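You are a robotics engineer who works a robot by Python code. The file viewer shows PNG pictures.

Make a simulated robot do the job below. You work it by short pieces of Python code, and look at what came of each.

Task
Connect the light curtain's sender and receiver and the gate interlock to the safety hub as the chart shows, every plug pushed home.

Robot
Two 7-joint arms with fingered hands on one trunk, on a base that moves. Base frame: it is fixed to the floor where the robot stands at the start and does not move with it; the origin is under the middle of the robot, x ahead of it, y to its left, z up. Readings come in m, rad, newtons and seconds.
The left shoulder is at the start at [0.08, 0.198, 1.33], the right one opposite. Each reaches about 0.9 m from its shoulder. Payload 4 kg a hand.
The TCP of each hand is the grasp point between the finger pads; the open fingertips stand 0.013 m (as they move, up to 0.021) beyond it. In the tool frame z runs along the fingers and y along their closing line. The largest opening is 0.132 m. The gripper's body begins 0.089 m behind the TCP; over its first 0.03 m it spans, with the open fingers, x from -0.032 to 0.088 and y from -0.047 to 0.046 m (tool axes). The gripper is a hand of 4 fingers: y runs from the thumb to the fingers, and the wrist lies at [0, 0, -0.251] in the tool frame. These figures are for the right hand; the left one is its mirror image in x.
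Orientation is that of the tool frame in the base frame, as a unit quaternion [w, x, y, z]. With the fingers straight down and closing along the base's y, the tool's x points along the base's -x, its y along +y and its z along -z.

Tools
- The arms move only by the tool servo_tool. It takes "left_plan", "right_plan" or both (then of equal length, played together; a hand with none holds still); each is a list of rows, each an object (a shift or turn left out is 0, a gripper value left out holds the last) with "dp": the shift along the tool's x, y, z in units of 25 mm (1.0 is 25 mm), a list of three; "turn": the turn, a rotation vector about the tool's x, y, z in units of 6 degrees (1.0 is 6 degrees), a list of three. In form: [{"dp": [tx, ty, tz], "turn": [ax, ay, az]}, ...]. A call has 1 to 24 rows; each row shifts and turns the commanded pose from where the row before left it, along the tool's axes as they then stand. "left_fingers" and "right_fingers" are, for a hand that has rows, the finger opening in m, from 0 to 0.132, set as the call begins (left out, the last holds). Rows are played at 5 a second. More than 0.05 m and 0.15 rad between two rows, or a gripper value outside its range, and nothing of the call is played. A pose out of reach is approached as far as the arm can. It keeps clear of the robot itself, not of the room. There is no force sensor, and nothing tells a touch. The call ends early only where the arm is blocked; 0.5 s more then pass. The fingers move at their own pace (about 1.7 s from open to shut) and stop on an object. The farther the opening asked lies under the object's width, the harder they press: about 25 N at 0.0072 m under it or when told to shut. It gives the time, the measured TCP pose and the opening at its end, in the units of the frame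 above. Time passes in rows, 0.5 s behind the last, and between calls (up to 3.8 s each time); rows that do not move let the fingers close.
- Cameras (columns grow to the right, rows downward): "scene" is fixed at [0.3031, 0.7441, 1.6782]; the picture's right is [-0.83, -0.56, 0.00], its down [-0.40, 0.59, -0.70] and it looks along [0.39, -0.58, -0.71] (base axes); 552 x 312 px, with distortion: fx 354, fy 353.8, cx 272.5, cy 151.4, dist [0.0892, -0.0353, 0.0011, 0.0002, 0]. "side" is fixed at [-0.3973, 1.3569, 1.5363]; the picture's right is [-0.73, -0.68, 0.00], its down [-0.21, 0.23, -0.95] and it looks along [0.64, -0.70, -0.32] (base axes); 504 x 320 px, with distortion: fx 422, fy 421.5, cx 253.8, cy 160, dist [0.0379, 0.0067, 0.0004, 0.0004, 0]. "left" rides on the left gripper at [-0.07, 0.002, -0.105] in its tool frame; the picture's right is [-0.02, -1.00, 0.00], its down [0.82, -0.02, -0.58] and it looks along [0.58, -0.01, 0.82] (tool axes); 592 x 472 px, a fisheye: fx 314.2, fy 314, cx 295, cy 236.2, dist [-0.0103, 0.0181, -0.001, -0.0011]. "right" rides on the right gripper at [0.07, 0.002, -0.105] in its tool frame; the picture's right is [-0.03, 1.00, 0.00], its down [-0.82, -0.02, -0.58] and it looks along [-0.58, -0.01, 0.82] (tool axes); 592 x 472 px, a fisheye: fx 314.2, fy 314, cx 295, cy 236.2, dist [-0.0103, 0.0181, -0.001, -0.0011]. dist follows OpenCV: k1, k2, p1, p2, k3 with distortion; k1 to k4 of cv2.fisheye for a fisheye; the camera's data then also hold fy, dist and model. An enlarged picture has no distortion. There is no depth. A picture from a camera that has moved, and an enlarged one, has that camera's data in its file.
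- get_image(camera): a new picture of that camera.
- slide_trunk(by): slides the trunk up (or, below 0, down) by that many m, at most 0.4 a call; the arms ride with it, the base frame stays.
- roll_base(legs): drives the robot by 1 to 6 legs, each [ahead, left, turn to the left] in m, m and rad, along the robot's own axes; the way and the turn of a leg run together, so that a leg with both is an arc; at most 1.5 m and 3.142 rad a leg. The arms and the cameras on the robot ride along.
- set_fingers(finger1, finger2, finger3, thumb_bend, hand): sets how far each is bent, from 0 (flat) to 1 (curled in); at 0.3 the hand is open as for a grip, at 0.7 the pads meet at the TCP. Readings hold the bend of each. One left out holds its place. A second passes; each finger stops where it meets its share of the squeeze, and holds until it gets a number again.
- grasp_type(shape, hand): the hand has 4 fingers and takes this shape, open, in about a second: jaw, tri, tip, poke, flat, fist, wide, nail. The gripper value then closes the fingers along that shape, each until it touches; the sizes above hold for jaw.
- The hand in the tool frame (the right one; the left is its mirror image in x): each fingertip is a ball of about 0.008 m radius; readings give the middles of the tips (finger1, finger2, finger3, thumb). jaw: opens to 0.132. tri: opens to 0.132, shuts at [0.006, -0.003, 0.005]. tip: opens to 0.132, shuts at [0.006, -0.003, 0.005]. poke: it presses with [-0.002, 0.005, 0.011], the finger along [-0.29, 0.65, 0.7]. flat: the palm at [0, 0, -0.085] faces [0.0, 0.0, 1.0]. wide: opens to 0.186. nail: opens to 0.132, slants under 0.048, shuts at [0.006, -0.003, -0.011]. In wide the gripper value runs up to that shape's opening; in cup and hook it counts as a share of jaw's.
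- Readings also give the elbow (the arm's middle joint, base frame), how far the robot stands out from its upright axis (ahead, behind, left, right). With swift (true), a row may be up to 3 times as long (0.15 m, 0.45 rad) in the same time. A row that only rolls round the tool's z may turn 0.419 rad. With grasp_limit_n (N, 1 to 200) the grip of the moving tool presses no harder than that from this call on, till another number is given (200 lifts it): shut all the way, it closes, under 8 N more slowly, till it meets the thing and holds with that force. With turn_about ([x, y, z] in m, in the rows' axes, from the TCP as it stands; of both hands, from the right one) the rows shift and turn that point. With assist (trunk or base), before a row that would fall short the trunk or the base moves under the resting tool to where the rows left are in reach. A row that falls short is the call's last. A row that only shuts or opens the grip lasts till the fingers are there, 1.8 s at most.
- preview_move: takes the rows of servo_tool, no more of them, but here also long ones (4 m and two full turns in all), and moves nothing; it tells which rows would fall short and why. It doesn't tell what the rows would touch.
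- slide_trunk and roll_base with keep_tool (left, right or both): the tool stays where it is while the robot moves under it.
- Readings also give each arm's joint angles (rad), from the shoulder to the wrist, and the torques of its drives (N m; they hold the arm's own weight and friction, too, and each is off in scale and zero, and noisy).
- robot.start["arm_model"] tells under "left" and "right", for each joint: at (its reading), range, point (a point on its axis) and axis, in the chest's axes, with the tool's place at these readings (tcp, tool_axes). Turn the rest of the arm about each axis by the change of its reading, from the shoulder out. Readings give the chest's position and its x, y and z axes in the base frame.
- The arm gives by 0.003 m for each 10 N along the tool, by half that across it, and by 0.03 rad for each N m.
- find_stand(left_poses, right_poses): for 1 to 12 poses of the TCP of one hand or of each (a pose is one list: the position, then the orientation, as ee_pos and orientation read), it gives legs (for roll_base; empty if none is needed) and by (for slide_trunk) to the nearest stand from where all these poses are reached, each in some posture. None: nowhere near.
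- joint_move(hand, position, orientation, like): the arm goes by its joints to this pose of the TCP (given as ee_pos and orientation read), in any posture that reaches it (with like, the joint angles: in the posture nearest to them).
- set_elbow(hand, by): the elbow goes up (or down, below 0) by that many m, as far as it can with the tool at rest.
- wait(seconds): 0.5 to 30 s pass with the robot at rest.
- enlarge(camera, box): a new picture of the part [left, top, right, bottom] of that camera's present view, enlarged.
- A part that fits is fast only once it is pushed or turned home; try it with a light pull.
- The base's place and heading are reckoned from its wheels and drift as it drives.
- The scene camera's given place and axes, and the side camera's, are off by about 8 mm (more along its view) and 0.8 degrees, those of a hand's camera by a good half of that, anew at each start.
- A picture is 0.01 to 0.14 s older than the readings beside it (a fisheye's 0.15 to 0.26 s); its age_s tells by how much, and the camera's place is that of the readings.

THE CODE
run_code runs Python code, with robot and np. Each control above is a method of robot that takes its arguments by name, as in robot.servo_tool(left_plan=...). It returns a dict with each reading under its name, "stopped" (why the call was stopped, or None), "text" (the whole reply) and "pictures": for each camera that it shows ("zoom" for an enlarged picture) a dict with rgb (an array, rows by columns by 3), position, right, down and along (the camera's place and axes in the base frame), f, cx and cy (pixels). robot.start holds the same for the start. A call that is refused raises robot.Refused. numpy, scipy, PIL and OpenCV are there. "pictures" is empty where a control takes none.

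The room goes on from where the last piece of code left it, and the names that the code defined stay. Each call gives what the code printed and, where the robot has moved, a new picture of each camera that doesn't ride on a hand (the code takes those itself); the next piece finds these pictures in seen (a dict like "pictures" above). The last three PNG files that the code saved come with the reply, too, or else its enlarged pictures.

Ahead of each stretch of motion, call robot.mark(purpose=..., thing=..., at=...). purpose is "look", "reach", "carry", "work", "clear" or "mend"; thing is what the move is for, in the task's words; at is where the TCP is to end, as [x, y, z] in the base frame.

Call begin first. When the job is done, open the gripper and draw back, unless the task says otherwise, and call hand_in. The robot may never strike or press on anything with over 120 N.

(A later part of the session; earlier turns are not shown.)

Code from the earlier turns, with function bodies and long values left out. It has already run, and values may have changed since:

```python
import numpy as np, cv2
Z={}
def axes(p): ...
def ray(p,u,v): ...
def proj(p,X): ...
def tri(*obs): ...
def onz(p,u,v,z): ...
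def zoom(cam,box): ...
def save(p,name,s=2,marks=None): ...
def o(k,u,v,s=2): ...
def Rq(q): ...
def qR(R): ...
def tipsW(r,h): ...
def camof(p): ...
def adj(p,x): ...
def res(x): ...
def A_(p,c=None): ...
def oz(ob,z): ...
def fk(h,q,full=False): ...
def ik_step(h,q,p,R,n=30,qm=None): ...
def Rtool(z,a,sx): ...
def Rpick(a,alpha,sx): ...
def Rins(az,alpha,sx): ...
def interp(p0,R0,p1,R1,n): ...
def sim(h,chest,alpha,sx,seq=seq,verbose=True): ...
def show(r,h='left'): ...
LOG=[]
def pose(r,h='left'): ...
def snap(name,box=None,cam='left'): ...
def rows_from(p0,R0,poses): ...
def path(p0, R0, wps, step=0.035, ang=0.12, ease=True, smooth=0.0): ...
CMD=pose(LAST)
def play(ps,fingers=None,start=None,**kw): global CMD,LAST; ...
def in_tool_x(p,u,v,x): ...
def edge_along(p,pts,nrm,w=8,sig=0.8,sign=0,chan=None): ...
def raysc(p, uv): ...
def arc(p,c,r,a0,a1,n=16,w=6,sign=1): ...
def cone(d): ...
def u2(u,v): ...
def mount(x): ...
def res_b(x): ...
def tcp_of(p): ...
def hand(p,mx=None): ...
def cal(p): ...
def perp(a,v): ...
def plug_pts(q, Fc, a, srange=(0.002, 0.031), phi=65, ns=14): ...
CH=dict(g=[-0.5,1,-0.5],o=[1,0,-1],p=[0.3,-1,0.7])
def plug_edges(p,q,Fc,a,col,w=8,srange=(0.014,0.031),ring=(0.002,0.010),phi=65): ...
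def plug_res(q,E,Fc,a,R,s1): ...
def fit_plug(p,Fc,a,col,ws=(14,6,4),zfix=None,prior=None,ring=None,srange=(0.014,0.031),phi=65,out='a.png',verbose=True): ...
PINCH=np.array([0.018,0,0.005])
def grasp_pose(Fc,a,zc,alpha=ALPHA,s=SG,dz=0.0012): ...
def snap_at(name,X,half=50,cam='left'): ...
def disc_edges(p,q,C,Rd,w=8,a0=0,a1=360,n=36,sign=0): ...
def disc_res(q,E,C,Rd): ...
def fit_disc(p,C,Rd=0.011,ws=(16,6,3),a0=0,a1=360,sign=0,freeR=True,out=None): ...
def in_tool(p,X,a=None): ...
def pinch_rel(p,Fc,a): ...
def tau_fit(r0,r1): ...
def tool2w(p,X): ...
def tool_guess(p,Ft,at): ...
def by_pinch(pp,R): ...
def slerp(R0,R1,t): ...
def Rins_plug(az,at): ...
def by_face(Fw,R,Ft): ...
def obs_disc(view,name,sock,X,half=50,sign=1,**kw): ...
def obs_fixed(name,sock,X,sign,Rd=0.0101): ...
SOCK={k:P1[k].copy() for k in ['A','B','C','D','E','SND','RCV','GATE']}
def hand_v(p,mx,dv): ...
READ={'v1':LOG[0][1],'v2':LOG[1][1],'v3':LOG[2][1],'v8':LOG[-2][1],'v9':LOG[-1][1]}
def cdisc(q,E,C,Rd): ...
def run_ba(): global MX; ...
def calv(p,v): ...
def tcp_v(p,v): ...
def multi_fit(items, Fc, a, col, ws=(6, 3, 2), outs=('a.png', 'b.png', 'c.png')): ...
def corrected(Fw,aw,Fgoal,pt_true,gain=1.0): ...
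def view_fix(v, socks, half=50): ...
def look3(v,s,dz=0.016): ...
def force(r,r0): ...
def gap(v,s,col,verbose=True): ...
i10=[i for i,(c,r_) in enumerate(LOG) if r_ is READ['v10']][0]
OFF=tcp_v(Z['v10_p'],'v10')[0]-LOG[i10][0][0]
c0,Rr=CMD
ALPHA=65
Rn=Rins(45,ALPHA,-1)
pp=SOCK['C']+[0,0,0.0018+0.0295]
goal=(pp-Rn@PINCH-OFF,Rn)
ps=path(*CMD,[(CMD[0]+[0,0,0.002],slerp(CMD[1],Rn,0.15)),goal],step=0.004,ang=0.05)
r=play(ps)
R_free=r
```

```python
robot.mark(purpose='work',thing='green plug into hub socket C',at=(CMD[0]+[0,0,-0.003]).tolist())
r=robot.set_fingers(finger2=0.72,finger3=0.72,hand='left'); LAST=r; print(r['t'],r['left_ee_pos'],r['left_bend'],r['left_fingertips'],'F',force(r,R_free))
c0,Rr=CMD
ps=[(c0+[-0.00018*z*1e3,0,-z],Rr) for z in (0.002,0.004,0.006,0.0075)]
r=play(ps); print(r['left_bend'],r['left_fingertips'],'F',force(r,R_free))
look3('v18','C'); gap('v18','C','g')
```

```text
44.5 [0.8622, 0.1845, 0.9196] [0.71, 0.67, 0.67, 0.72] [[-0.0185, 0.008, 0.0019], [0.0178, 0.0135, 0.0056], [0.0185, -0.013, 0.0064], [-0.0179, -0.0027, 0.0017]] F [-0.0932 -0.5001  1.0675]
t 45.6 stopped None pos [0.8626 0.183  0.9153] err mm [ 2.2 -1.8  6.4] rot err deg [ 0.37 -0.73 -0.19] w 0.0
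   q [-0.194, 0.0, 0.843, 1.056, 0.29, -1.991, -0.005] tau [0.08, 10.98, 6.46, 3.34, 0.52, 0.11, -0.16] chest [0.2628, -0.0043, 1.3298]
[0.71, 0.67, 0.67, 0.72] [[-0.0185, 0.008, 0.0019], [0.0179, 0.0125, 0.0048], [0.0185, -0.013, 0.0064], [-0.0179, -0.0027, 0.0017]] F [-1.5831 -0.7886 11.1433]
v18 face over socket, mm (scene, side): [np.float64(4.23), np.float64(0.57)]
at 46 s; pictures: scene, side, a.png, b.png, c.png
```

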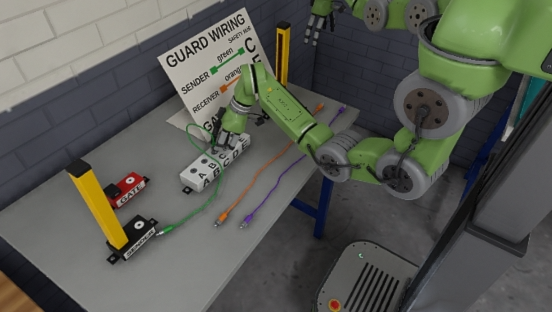

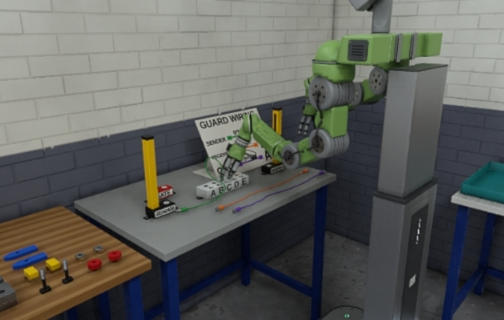

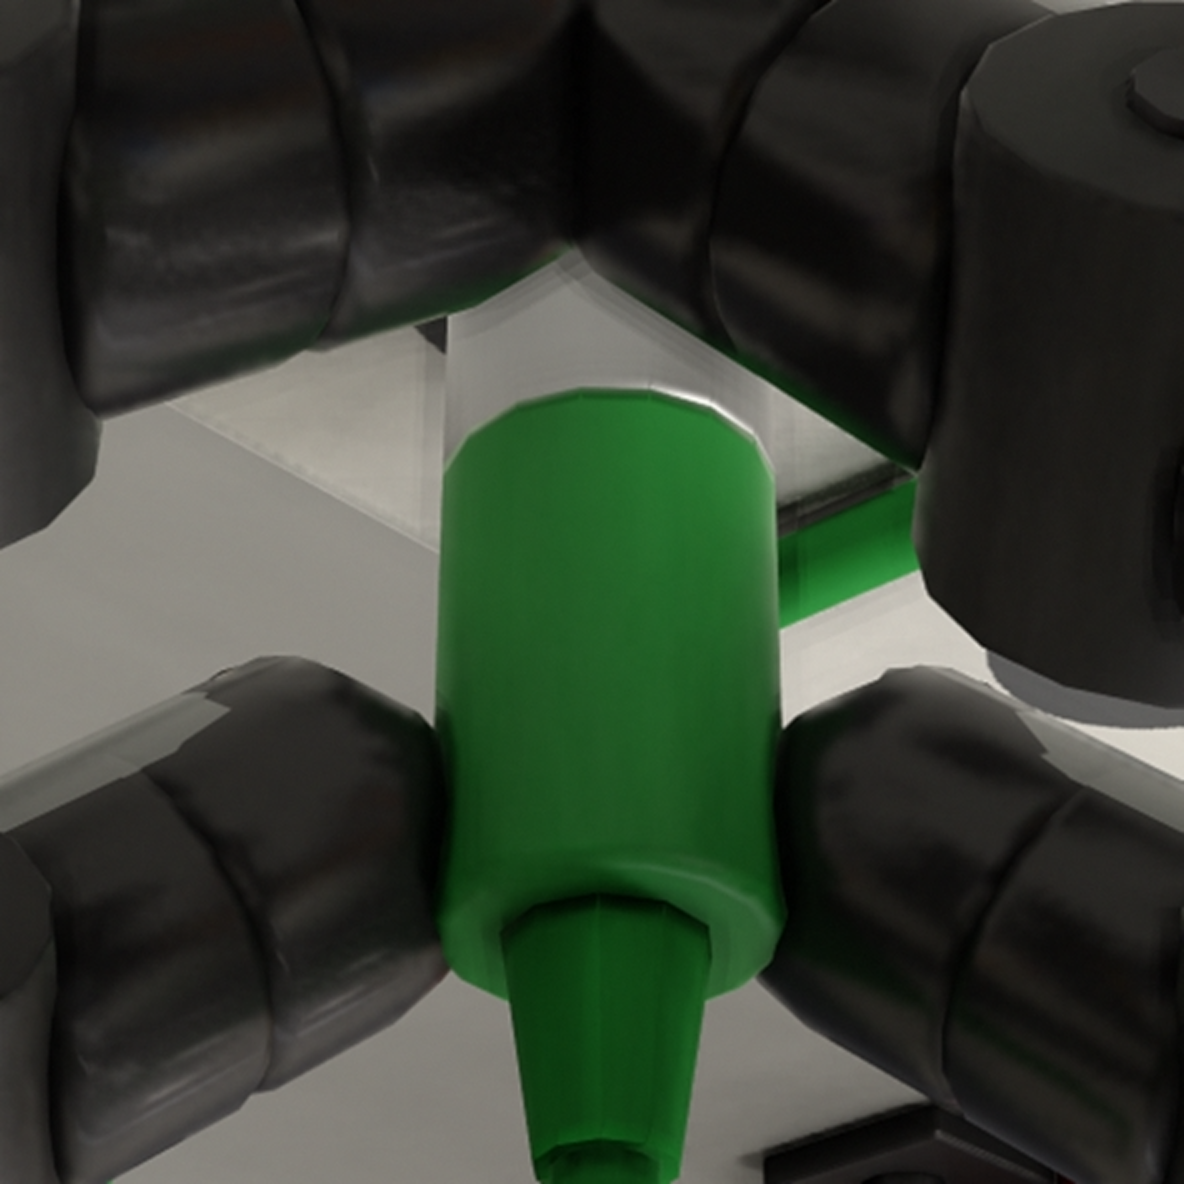

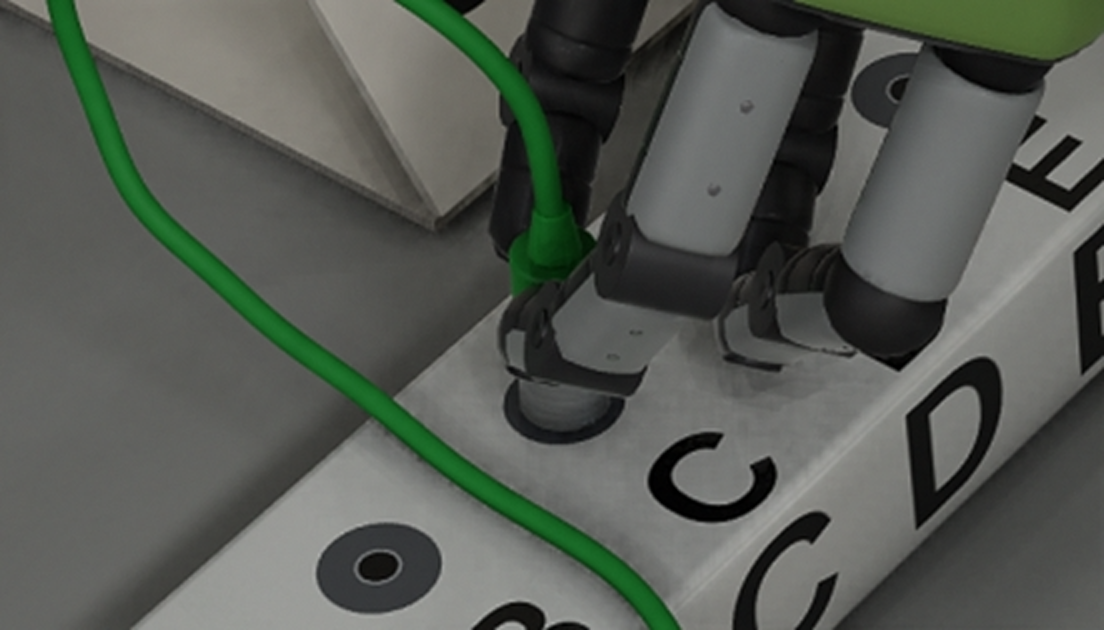

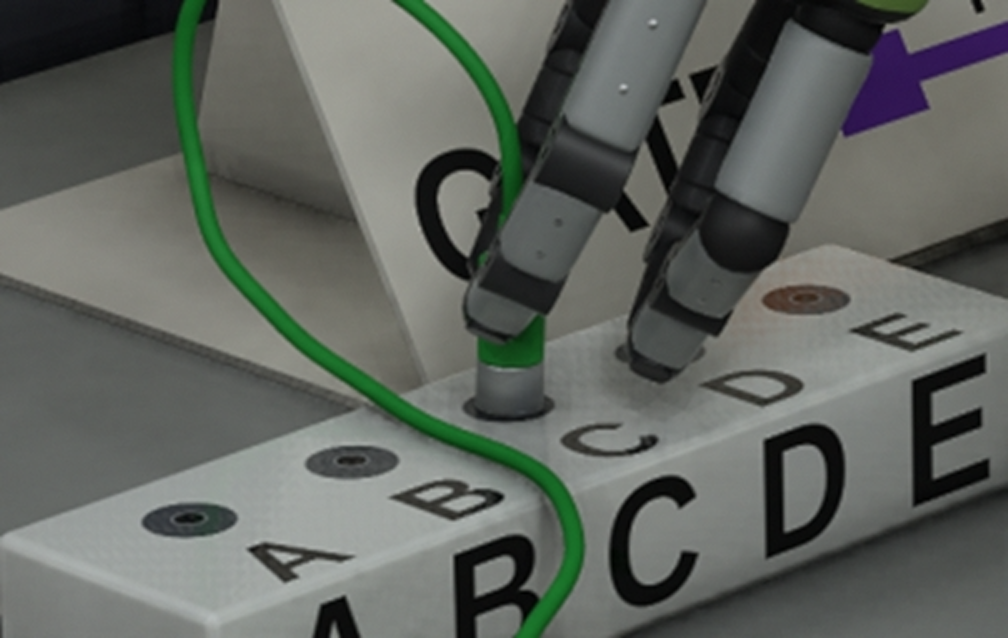

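```python
c0,Rr=CMD
ps=[(c0+[0.0004,0.0006,-0.0005],Rr),(c0+[0.0006,0.001,-0.002],Rr)]
r=play(ps); print(r['left_bend'],r['left_fingertips'],'F',force(r,R_free))
look3('v19','C'); gap('v19','C','g')
```

```text
t 46.2 stopped None pos [0.8624 0.1849 0.9148] err mm [ 1.4 -0.9  7.9] rot err deg [ 0.37 -0.73 -0.19] w 0.0
   q [-0.19, 0.002, 0.84, 1.056, 0.288, -1.984, -0.01] tau [0.49, 11.86, 6.74, 3.43, 0.35, -0.07, -0.15] chest [0.263, -0.0043, 1.3297]
[0.71, 0.67, 0.67, 0.72] [[-0.0185, 0.008, 0.0019], [0.0179, 0.0125, 0.0048], [0.0185, -0.013, 0.0064], [-0.0179, -0.0027, 0.0017]] F [-1.0176 -1.203  10.0954]
v19 face over socket, mm (scene, side): [np.float64(3.0), np.float64(0.15)]
at 46 s; pictures: scene, side, a.png, b.png, c.png
```

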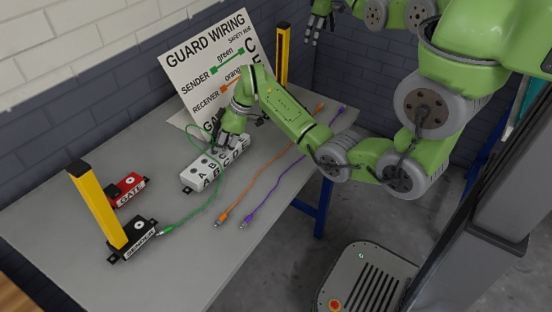

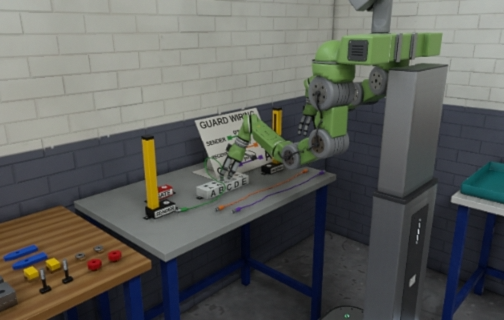

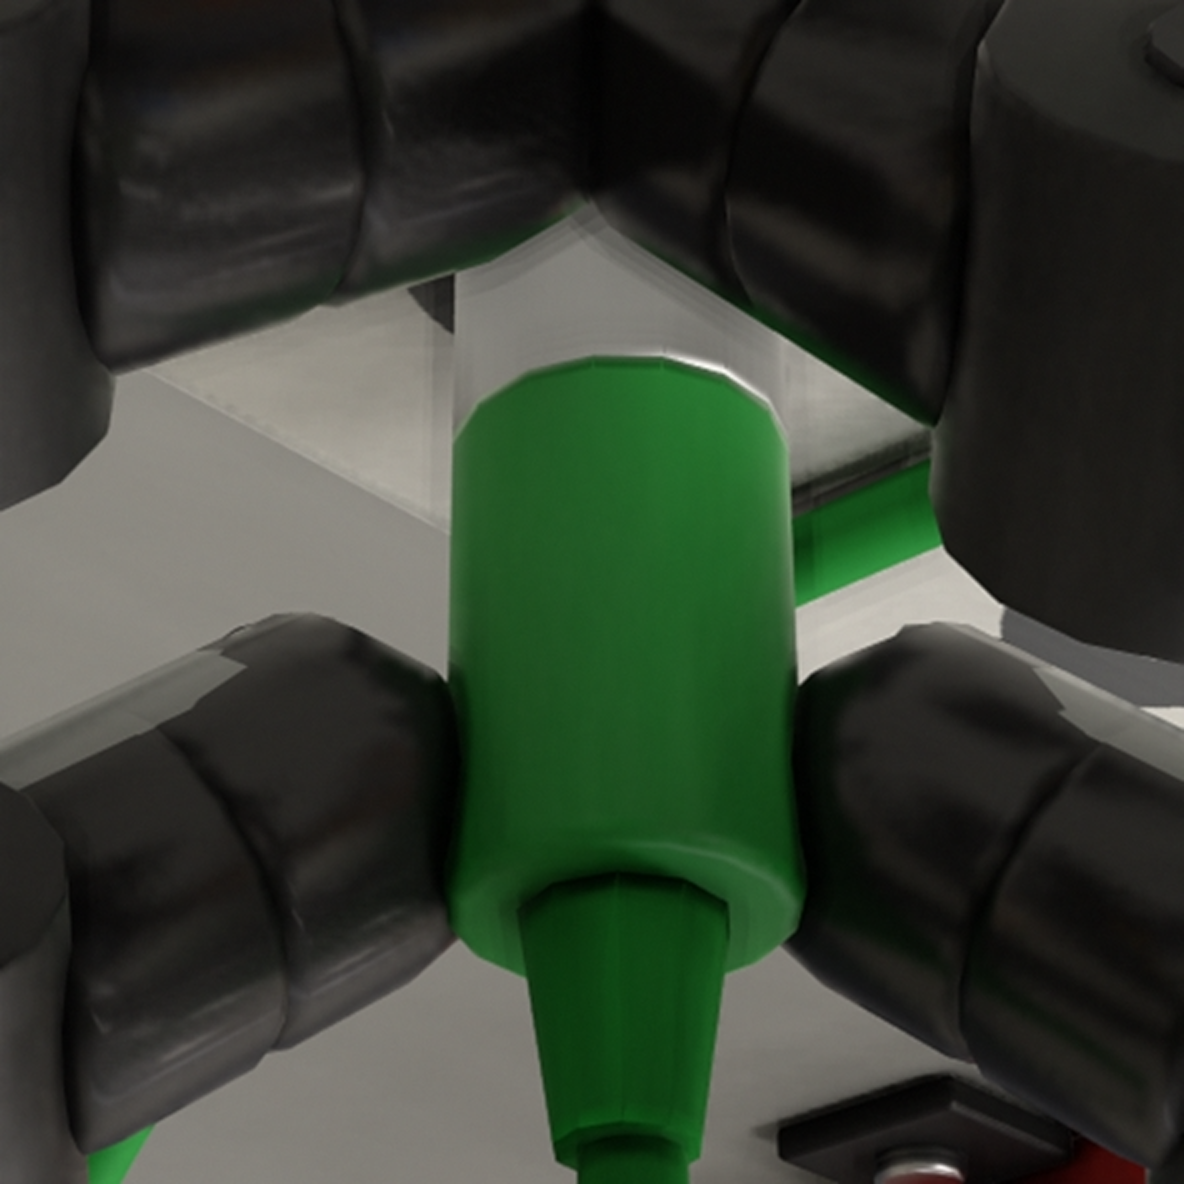

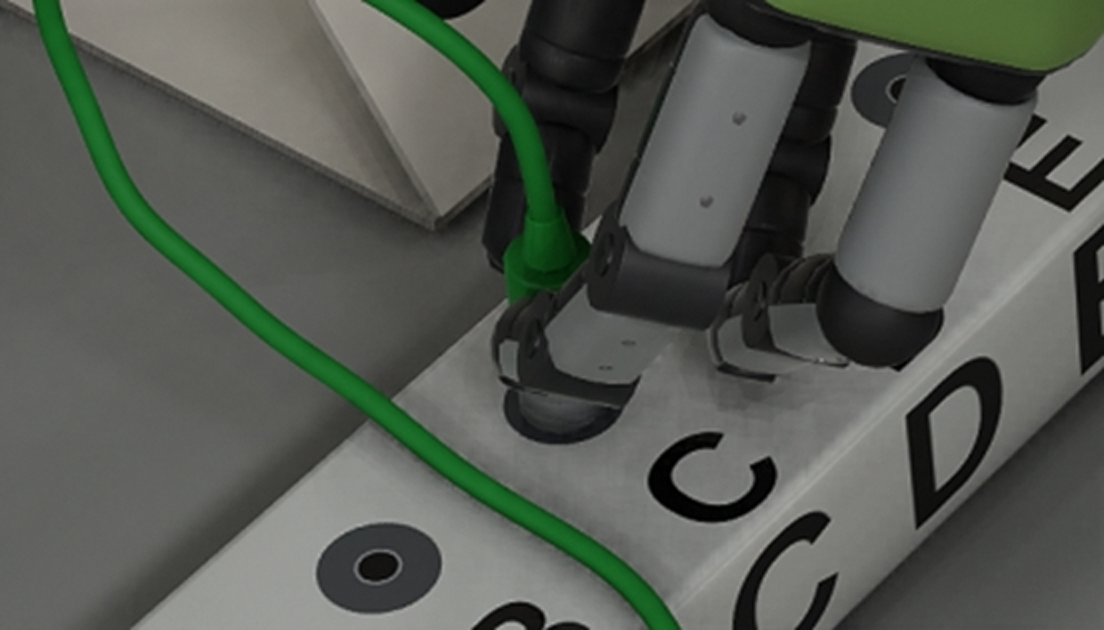

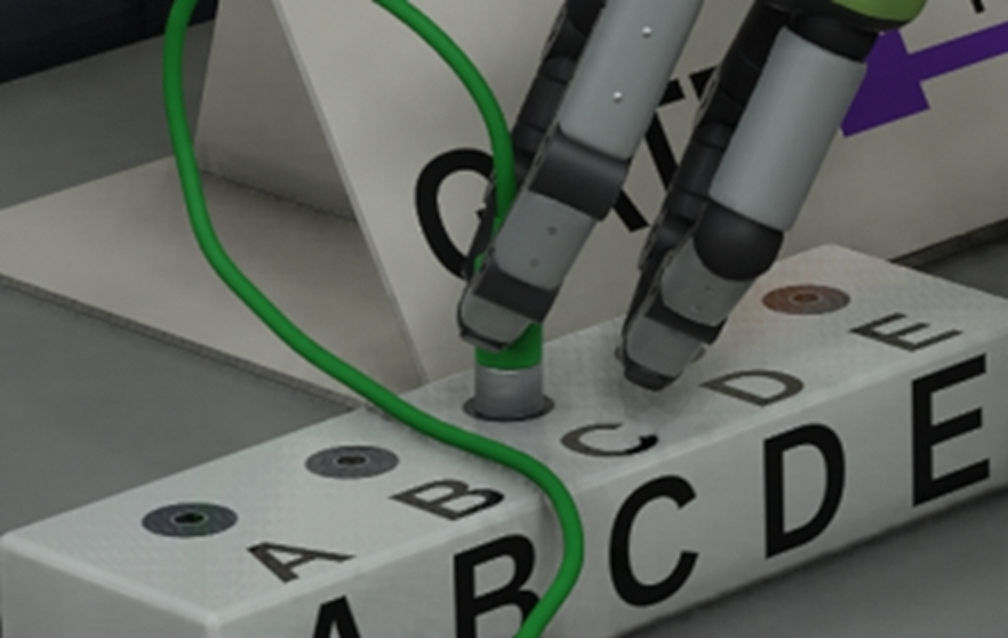

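```python
c0,Rr=CMD
ps=[(c0+[-0.0003,0,-0.002],Rr),(c0+[-0.0005,0,-0.0035],Rr)]
r=play(ps); print(r['left_bend'],r['left_fingertips'],'F',force(r,R_free))
look3('v20','C'); gap('v20','C','g')
```

```text
t 47.0 stopped None pos [0.8635 0.1852 0.9108] err mm [ 3.  -0.6  7.4] rot err deg [ 0.37 -0.73 -0.19] w 0.0
   q [-0.19, 0.002, 0.833, 1.054, 0.283, -1.974, -0.014] tau [-0.45, 9.61, 6.42, 4.02, 0.69, -0.07, -0.07] chest [0.2636, -0.003, 1.3311]
[0.71, 0.67, 0.67, 0.72] [[-0.0185, 0.008, 0.0019], [0.0179, 0.0125, 0.0048], [0.0183, -0.012, 0.0056], [-0.0179, -0.0027, 0.0017]] F [ 0.9257  0.3156 10.0623]
v20 face over socket, mm (scene, side): [np.float64(3.06), np.float64(-0.16)]
at 47 s; pictures: scene, side, a.png, b.png, c.png
```

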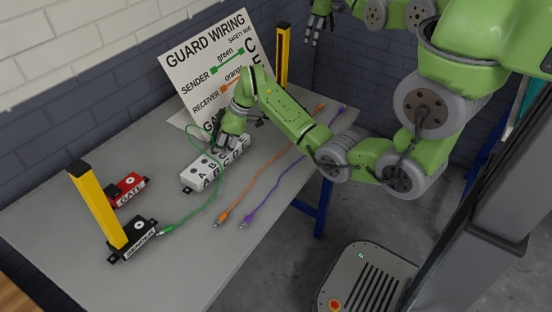

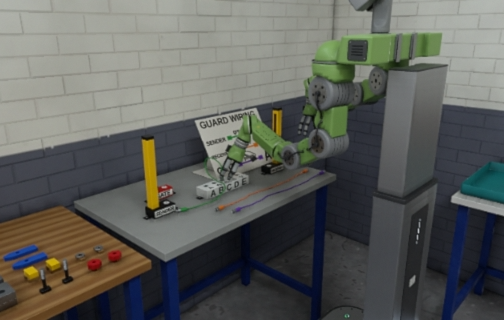

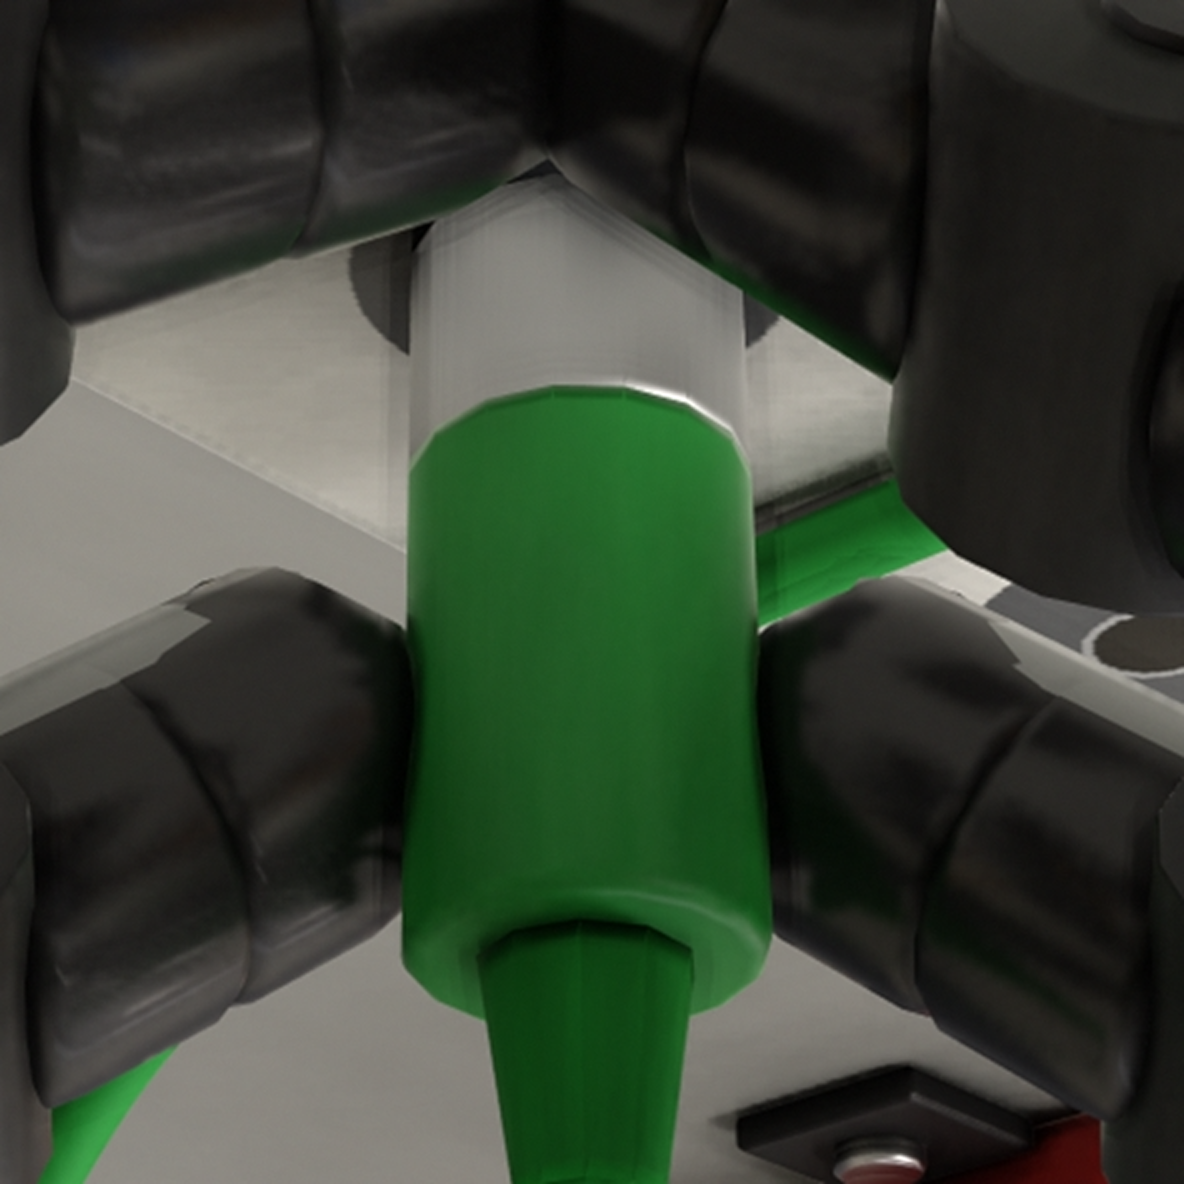

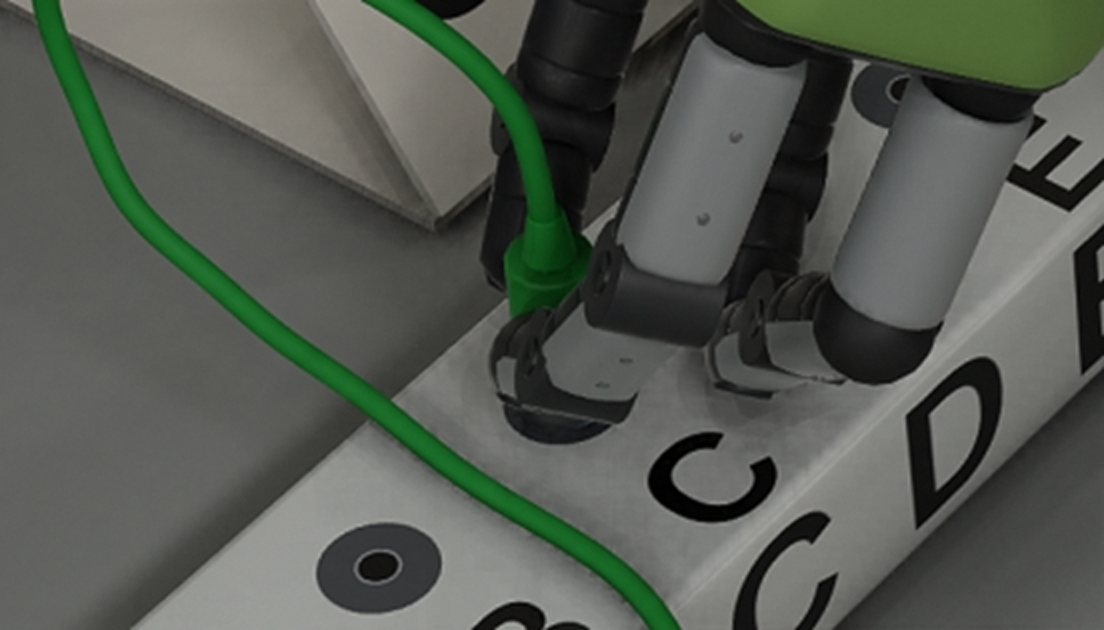

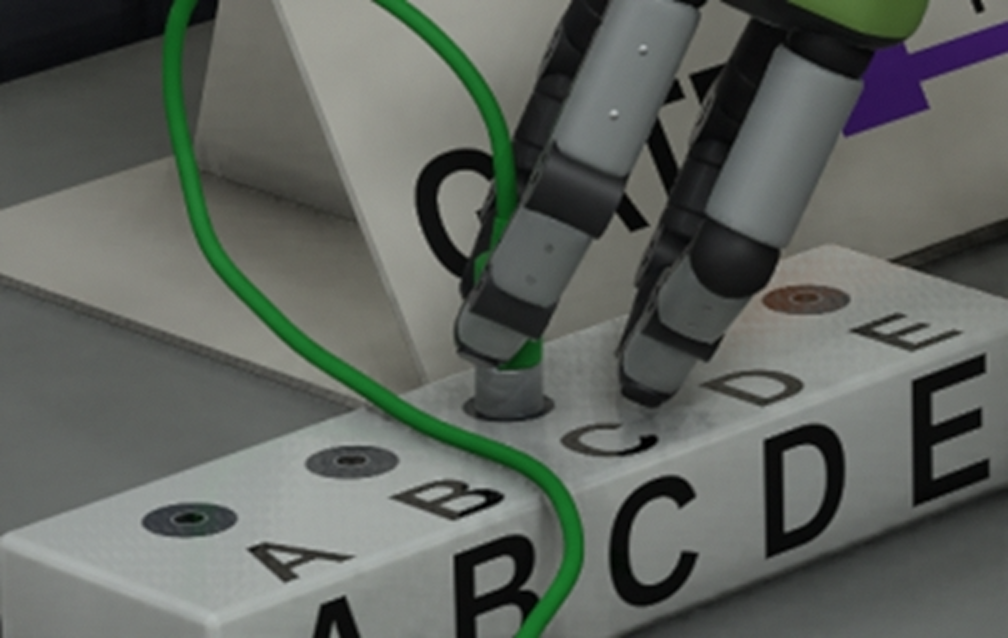

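```python
c0,Rr=CMD
ps=[(c0+np.array([0.0012,0,0.0072])*t,Rr) for t in (0.4,0.75,1)]
r=play(ps); print(r['left_bend'],r['left_fingertips'],'F',force(r,R_free))
look3('v21','C'); gap('v21','C','g')
```

```text
t 47.8 stopped None pos [0.8634 0.1856 0.9126] err mm [ 1.7 -0.2  2. ] rot err deg [ 0.08 -0.33 -0.22] w 0.0
   q [-0.188, 0.002, 0.841, 1.051, 0.295, -1.99, -0.012] tau [0.4, 16.04, 10.29, 6.46, -0.11, -0.33, -0.1] chest [0.2639, -0.0028, 1.3305]
[0.71, 0.67, 0.67, 0.72] [[-0.0185, 0.008, 0.0019], [0.0179, 0.0138, 0.0056], [0.0183, -0.012, 0.0056], [-0.0179, -0.0027, 0.0017]] F [2.0045 0.1051 1.2993]
v21 face over socket, mm (scene, side): [np.float64(1.05), np.float64(-0.16)]
at 48 s; pictures: scene, side, a.png, b.png, c.png
```

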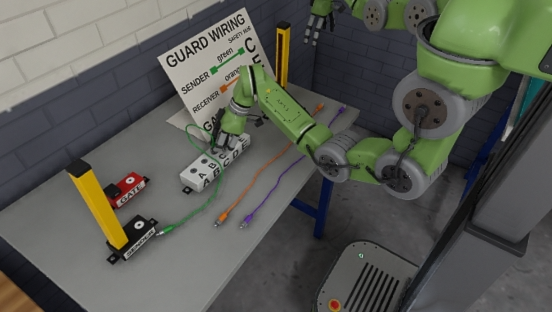

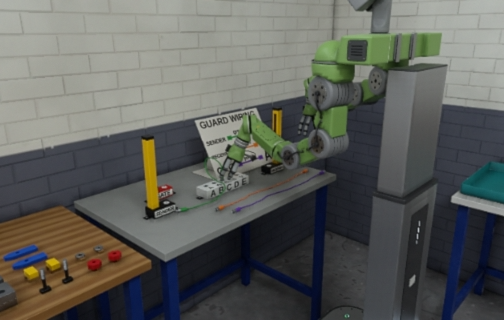

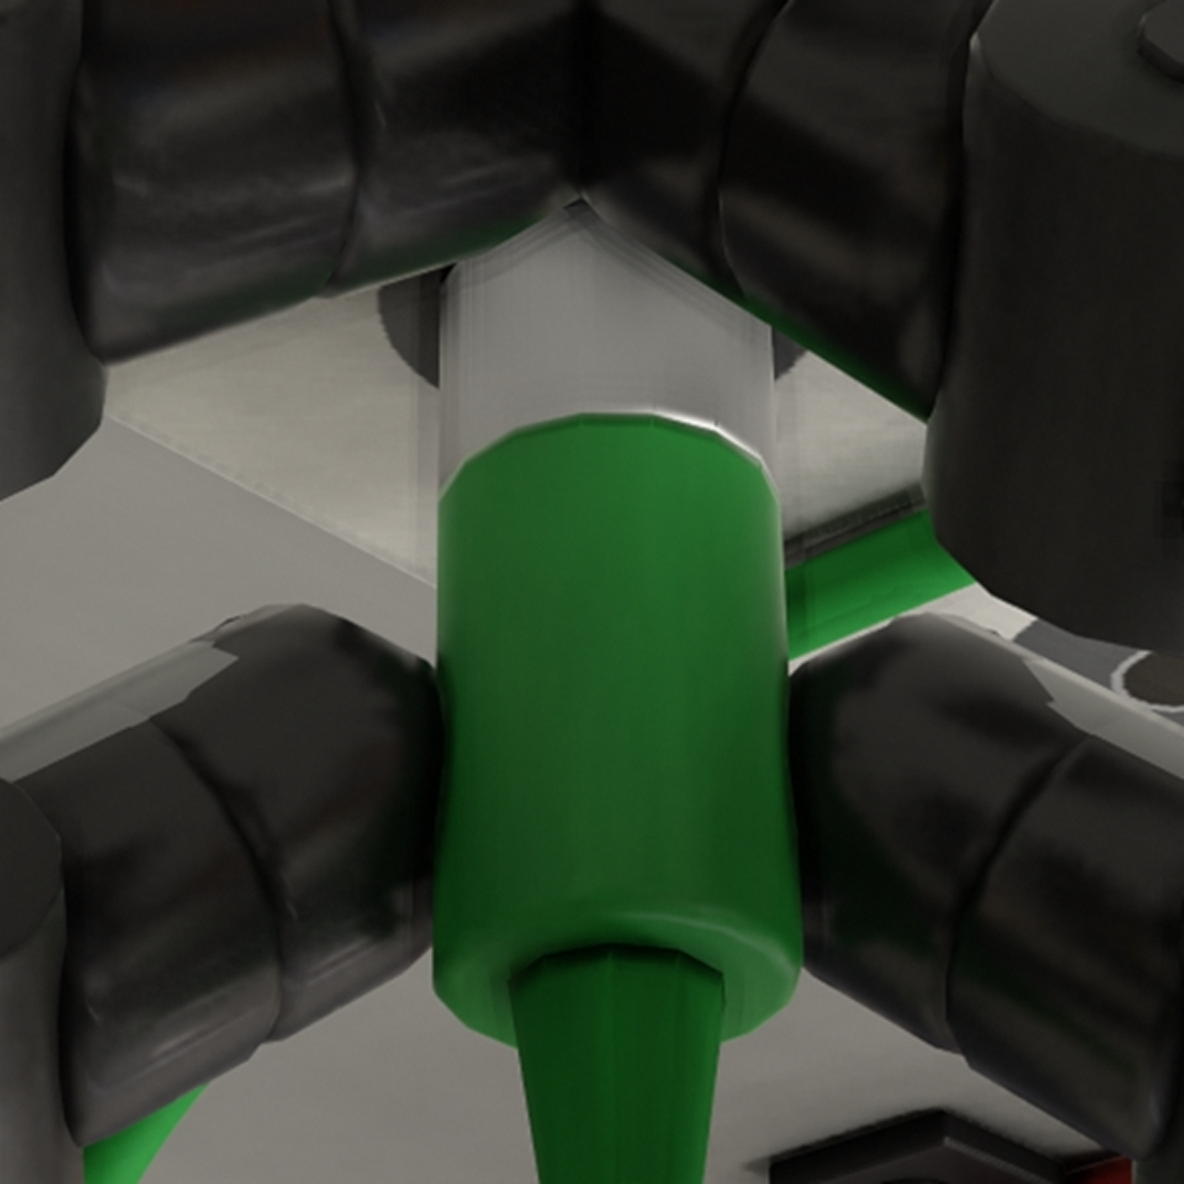

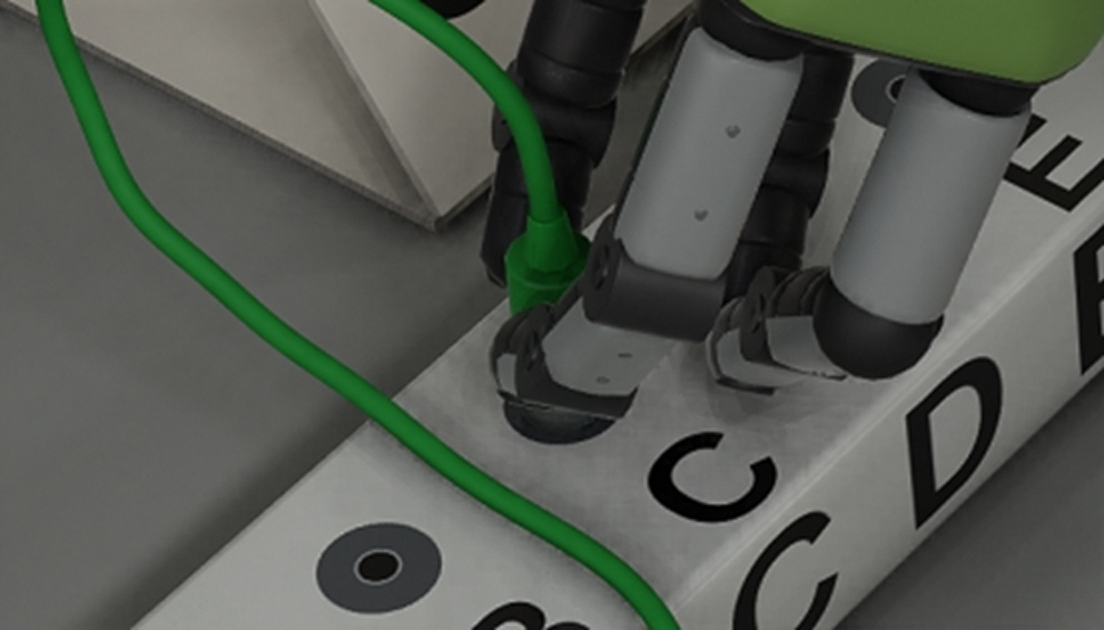

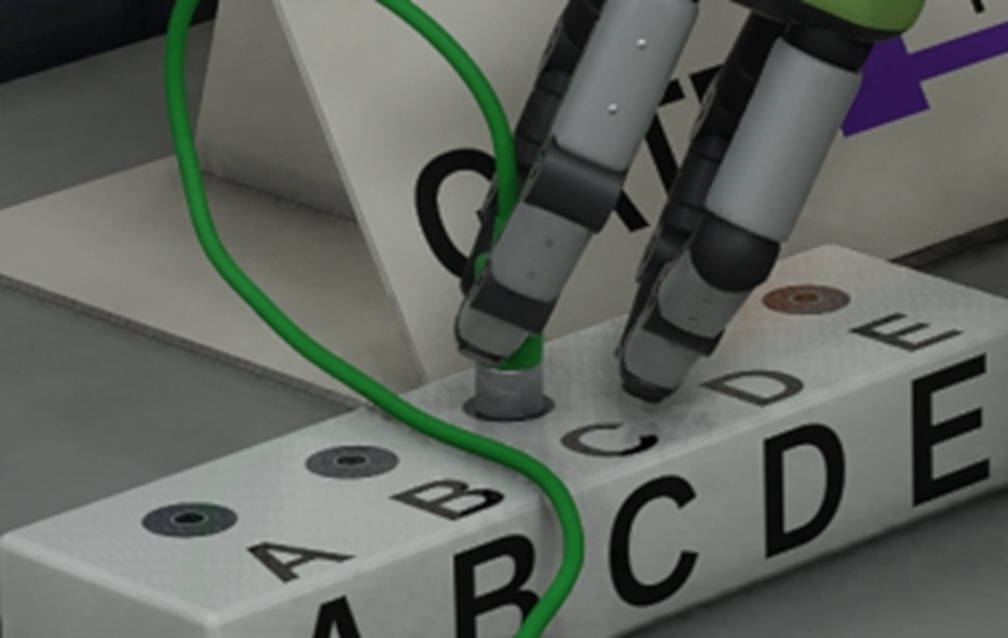

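```python
c0,Rr=CMD
ps=[(c0+np.array([0.0005,0,0.003])*t,Rr) for t in (0.5,1)]
r=play(ps); print(r['left_bend'],r['left_fingertips'],'F',force(r,R_free))
look3('v22','C'); gap('v22','C','g')
p=snap('v22_all',[110,110,290,290],'scene'); save(p,'b.png')
```

```text
t 48.4 stopped None pos [0.8624 0.1849 0.9131] err mm [ 0.2 -0.9 -0.5] rot err deg [-0.   -0.13 -0.2 ] w 0.0
   q [-0.188, 0.003, 0.845, 1.049, 0.302, -1.997, -0.009] tau [0.25, 18.86, 12.09, 8.01, -0.42, -0.18, -0.14] chest [0.2643, -0.0024, 1.3305]
[0.71, 0.67, 0.67, 0.72] [[-0.0185, 0.008, 0.0019], [0.0179, 0.0138, 0.0056], [0.0183, -0.012, 0.0056], [-0.0179, -0.0027, 0.0017]] F [ 1.226   0.3824 -2.5317]
v22 face over socket, mm (scene, side): [np.float64(1.53), np.float64(-0.03)]
at 48 s; pictures: scene, side, a.png, c.png, b.png
```

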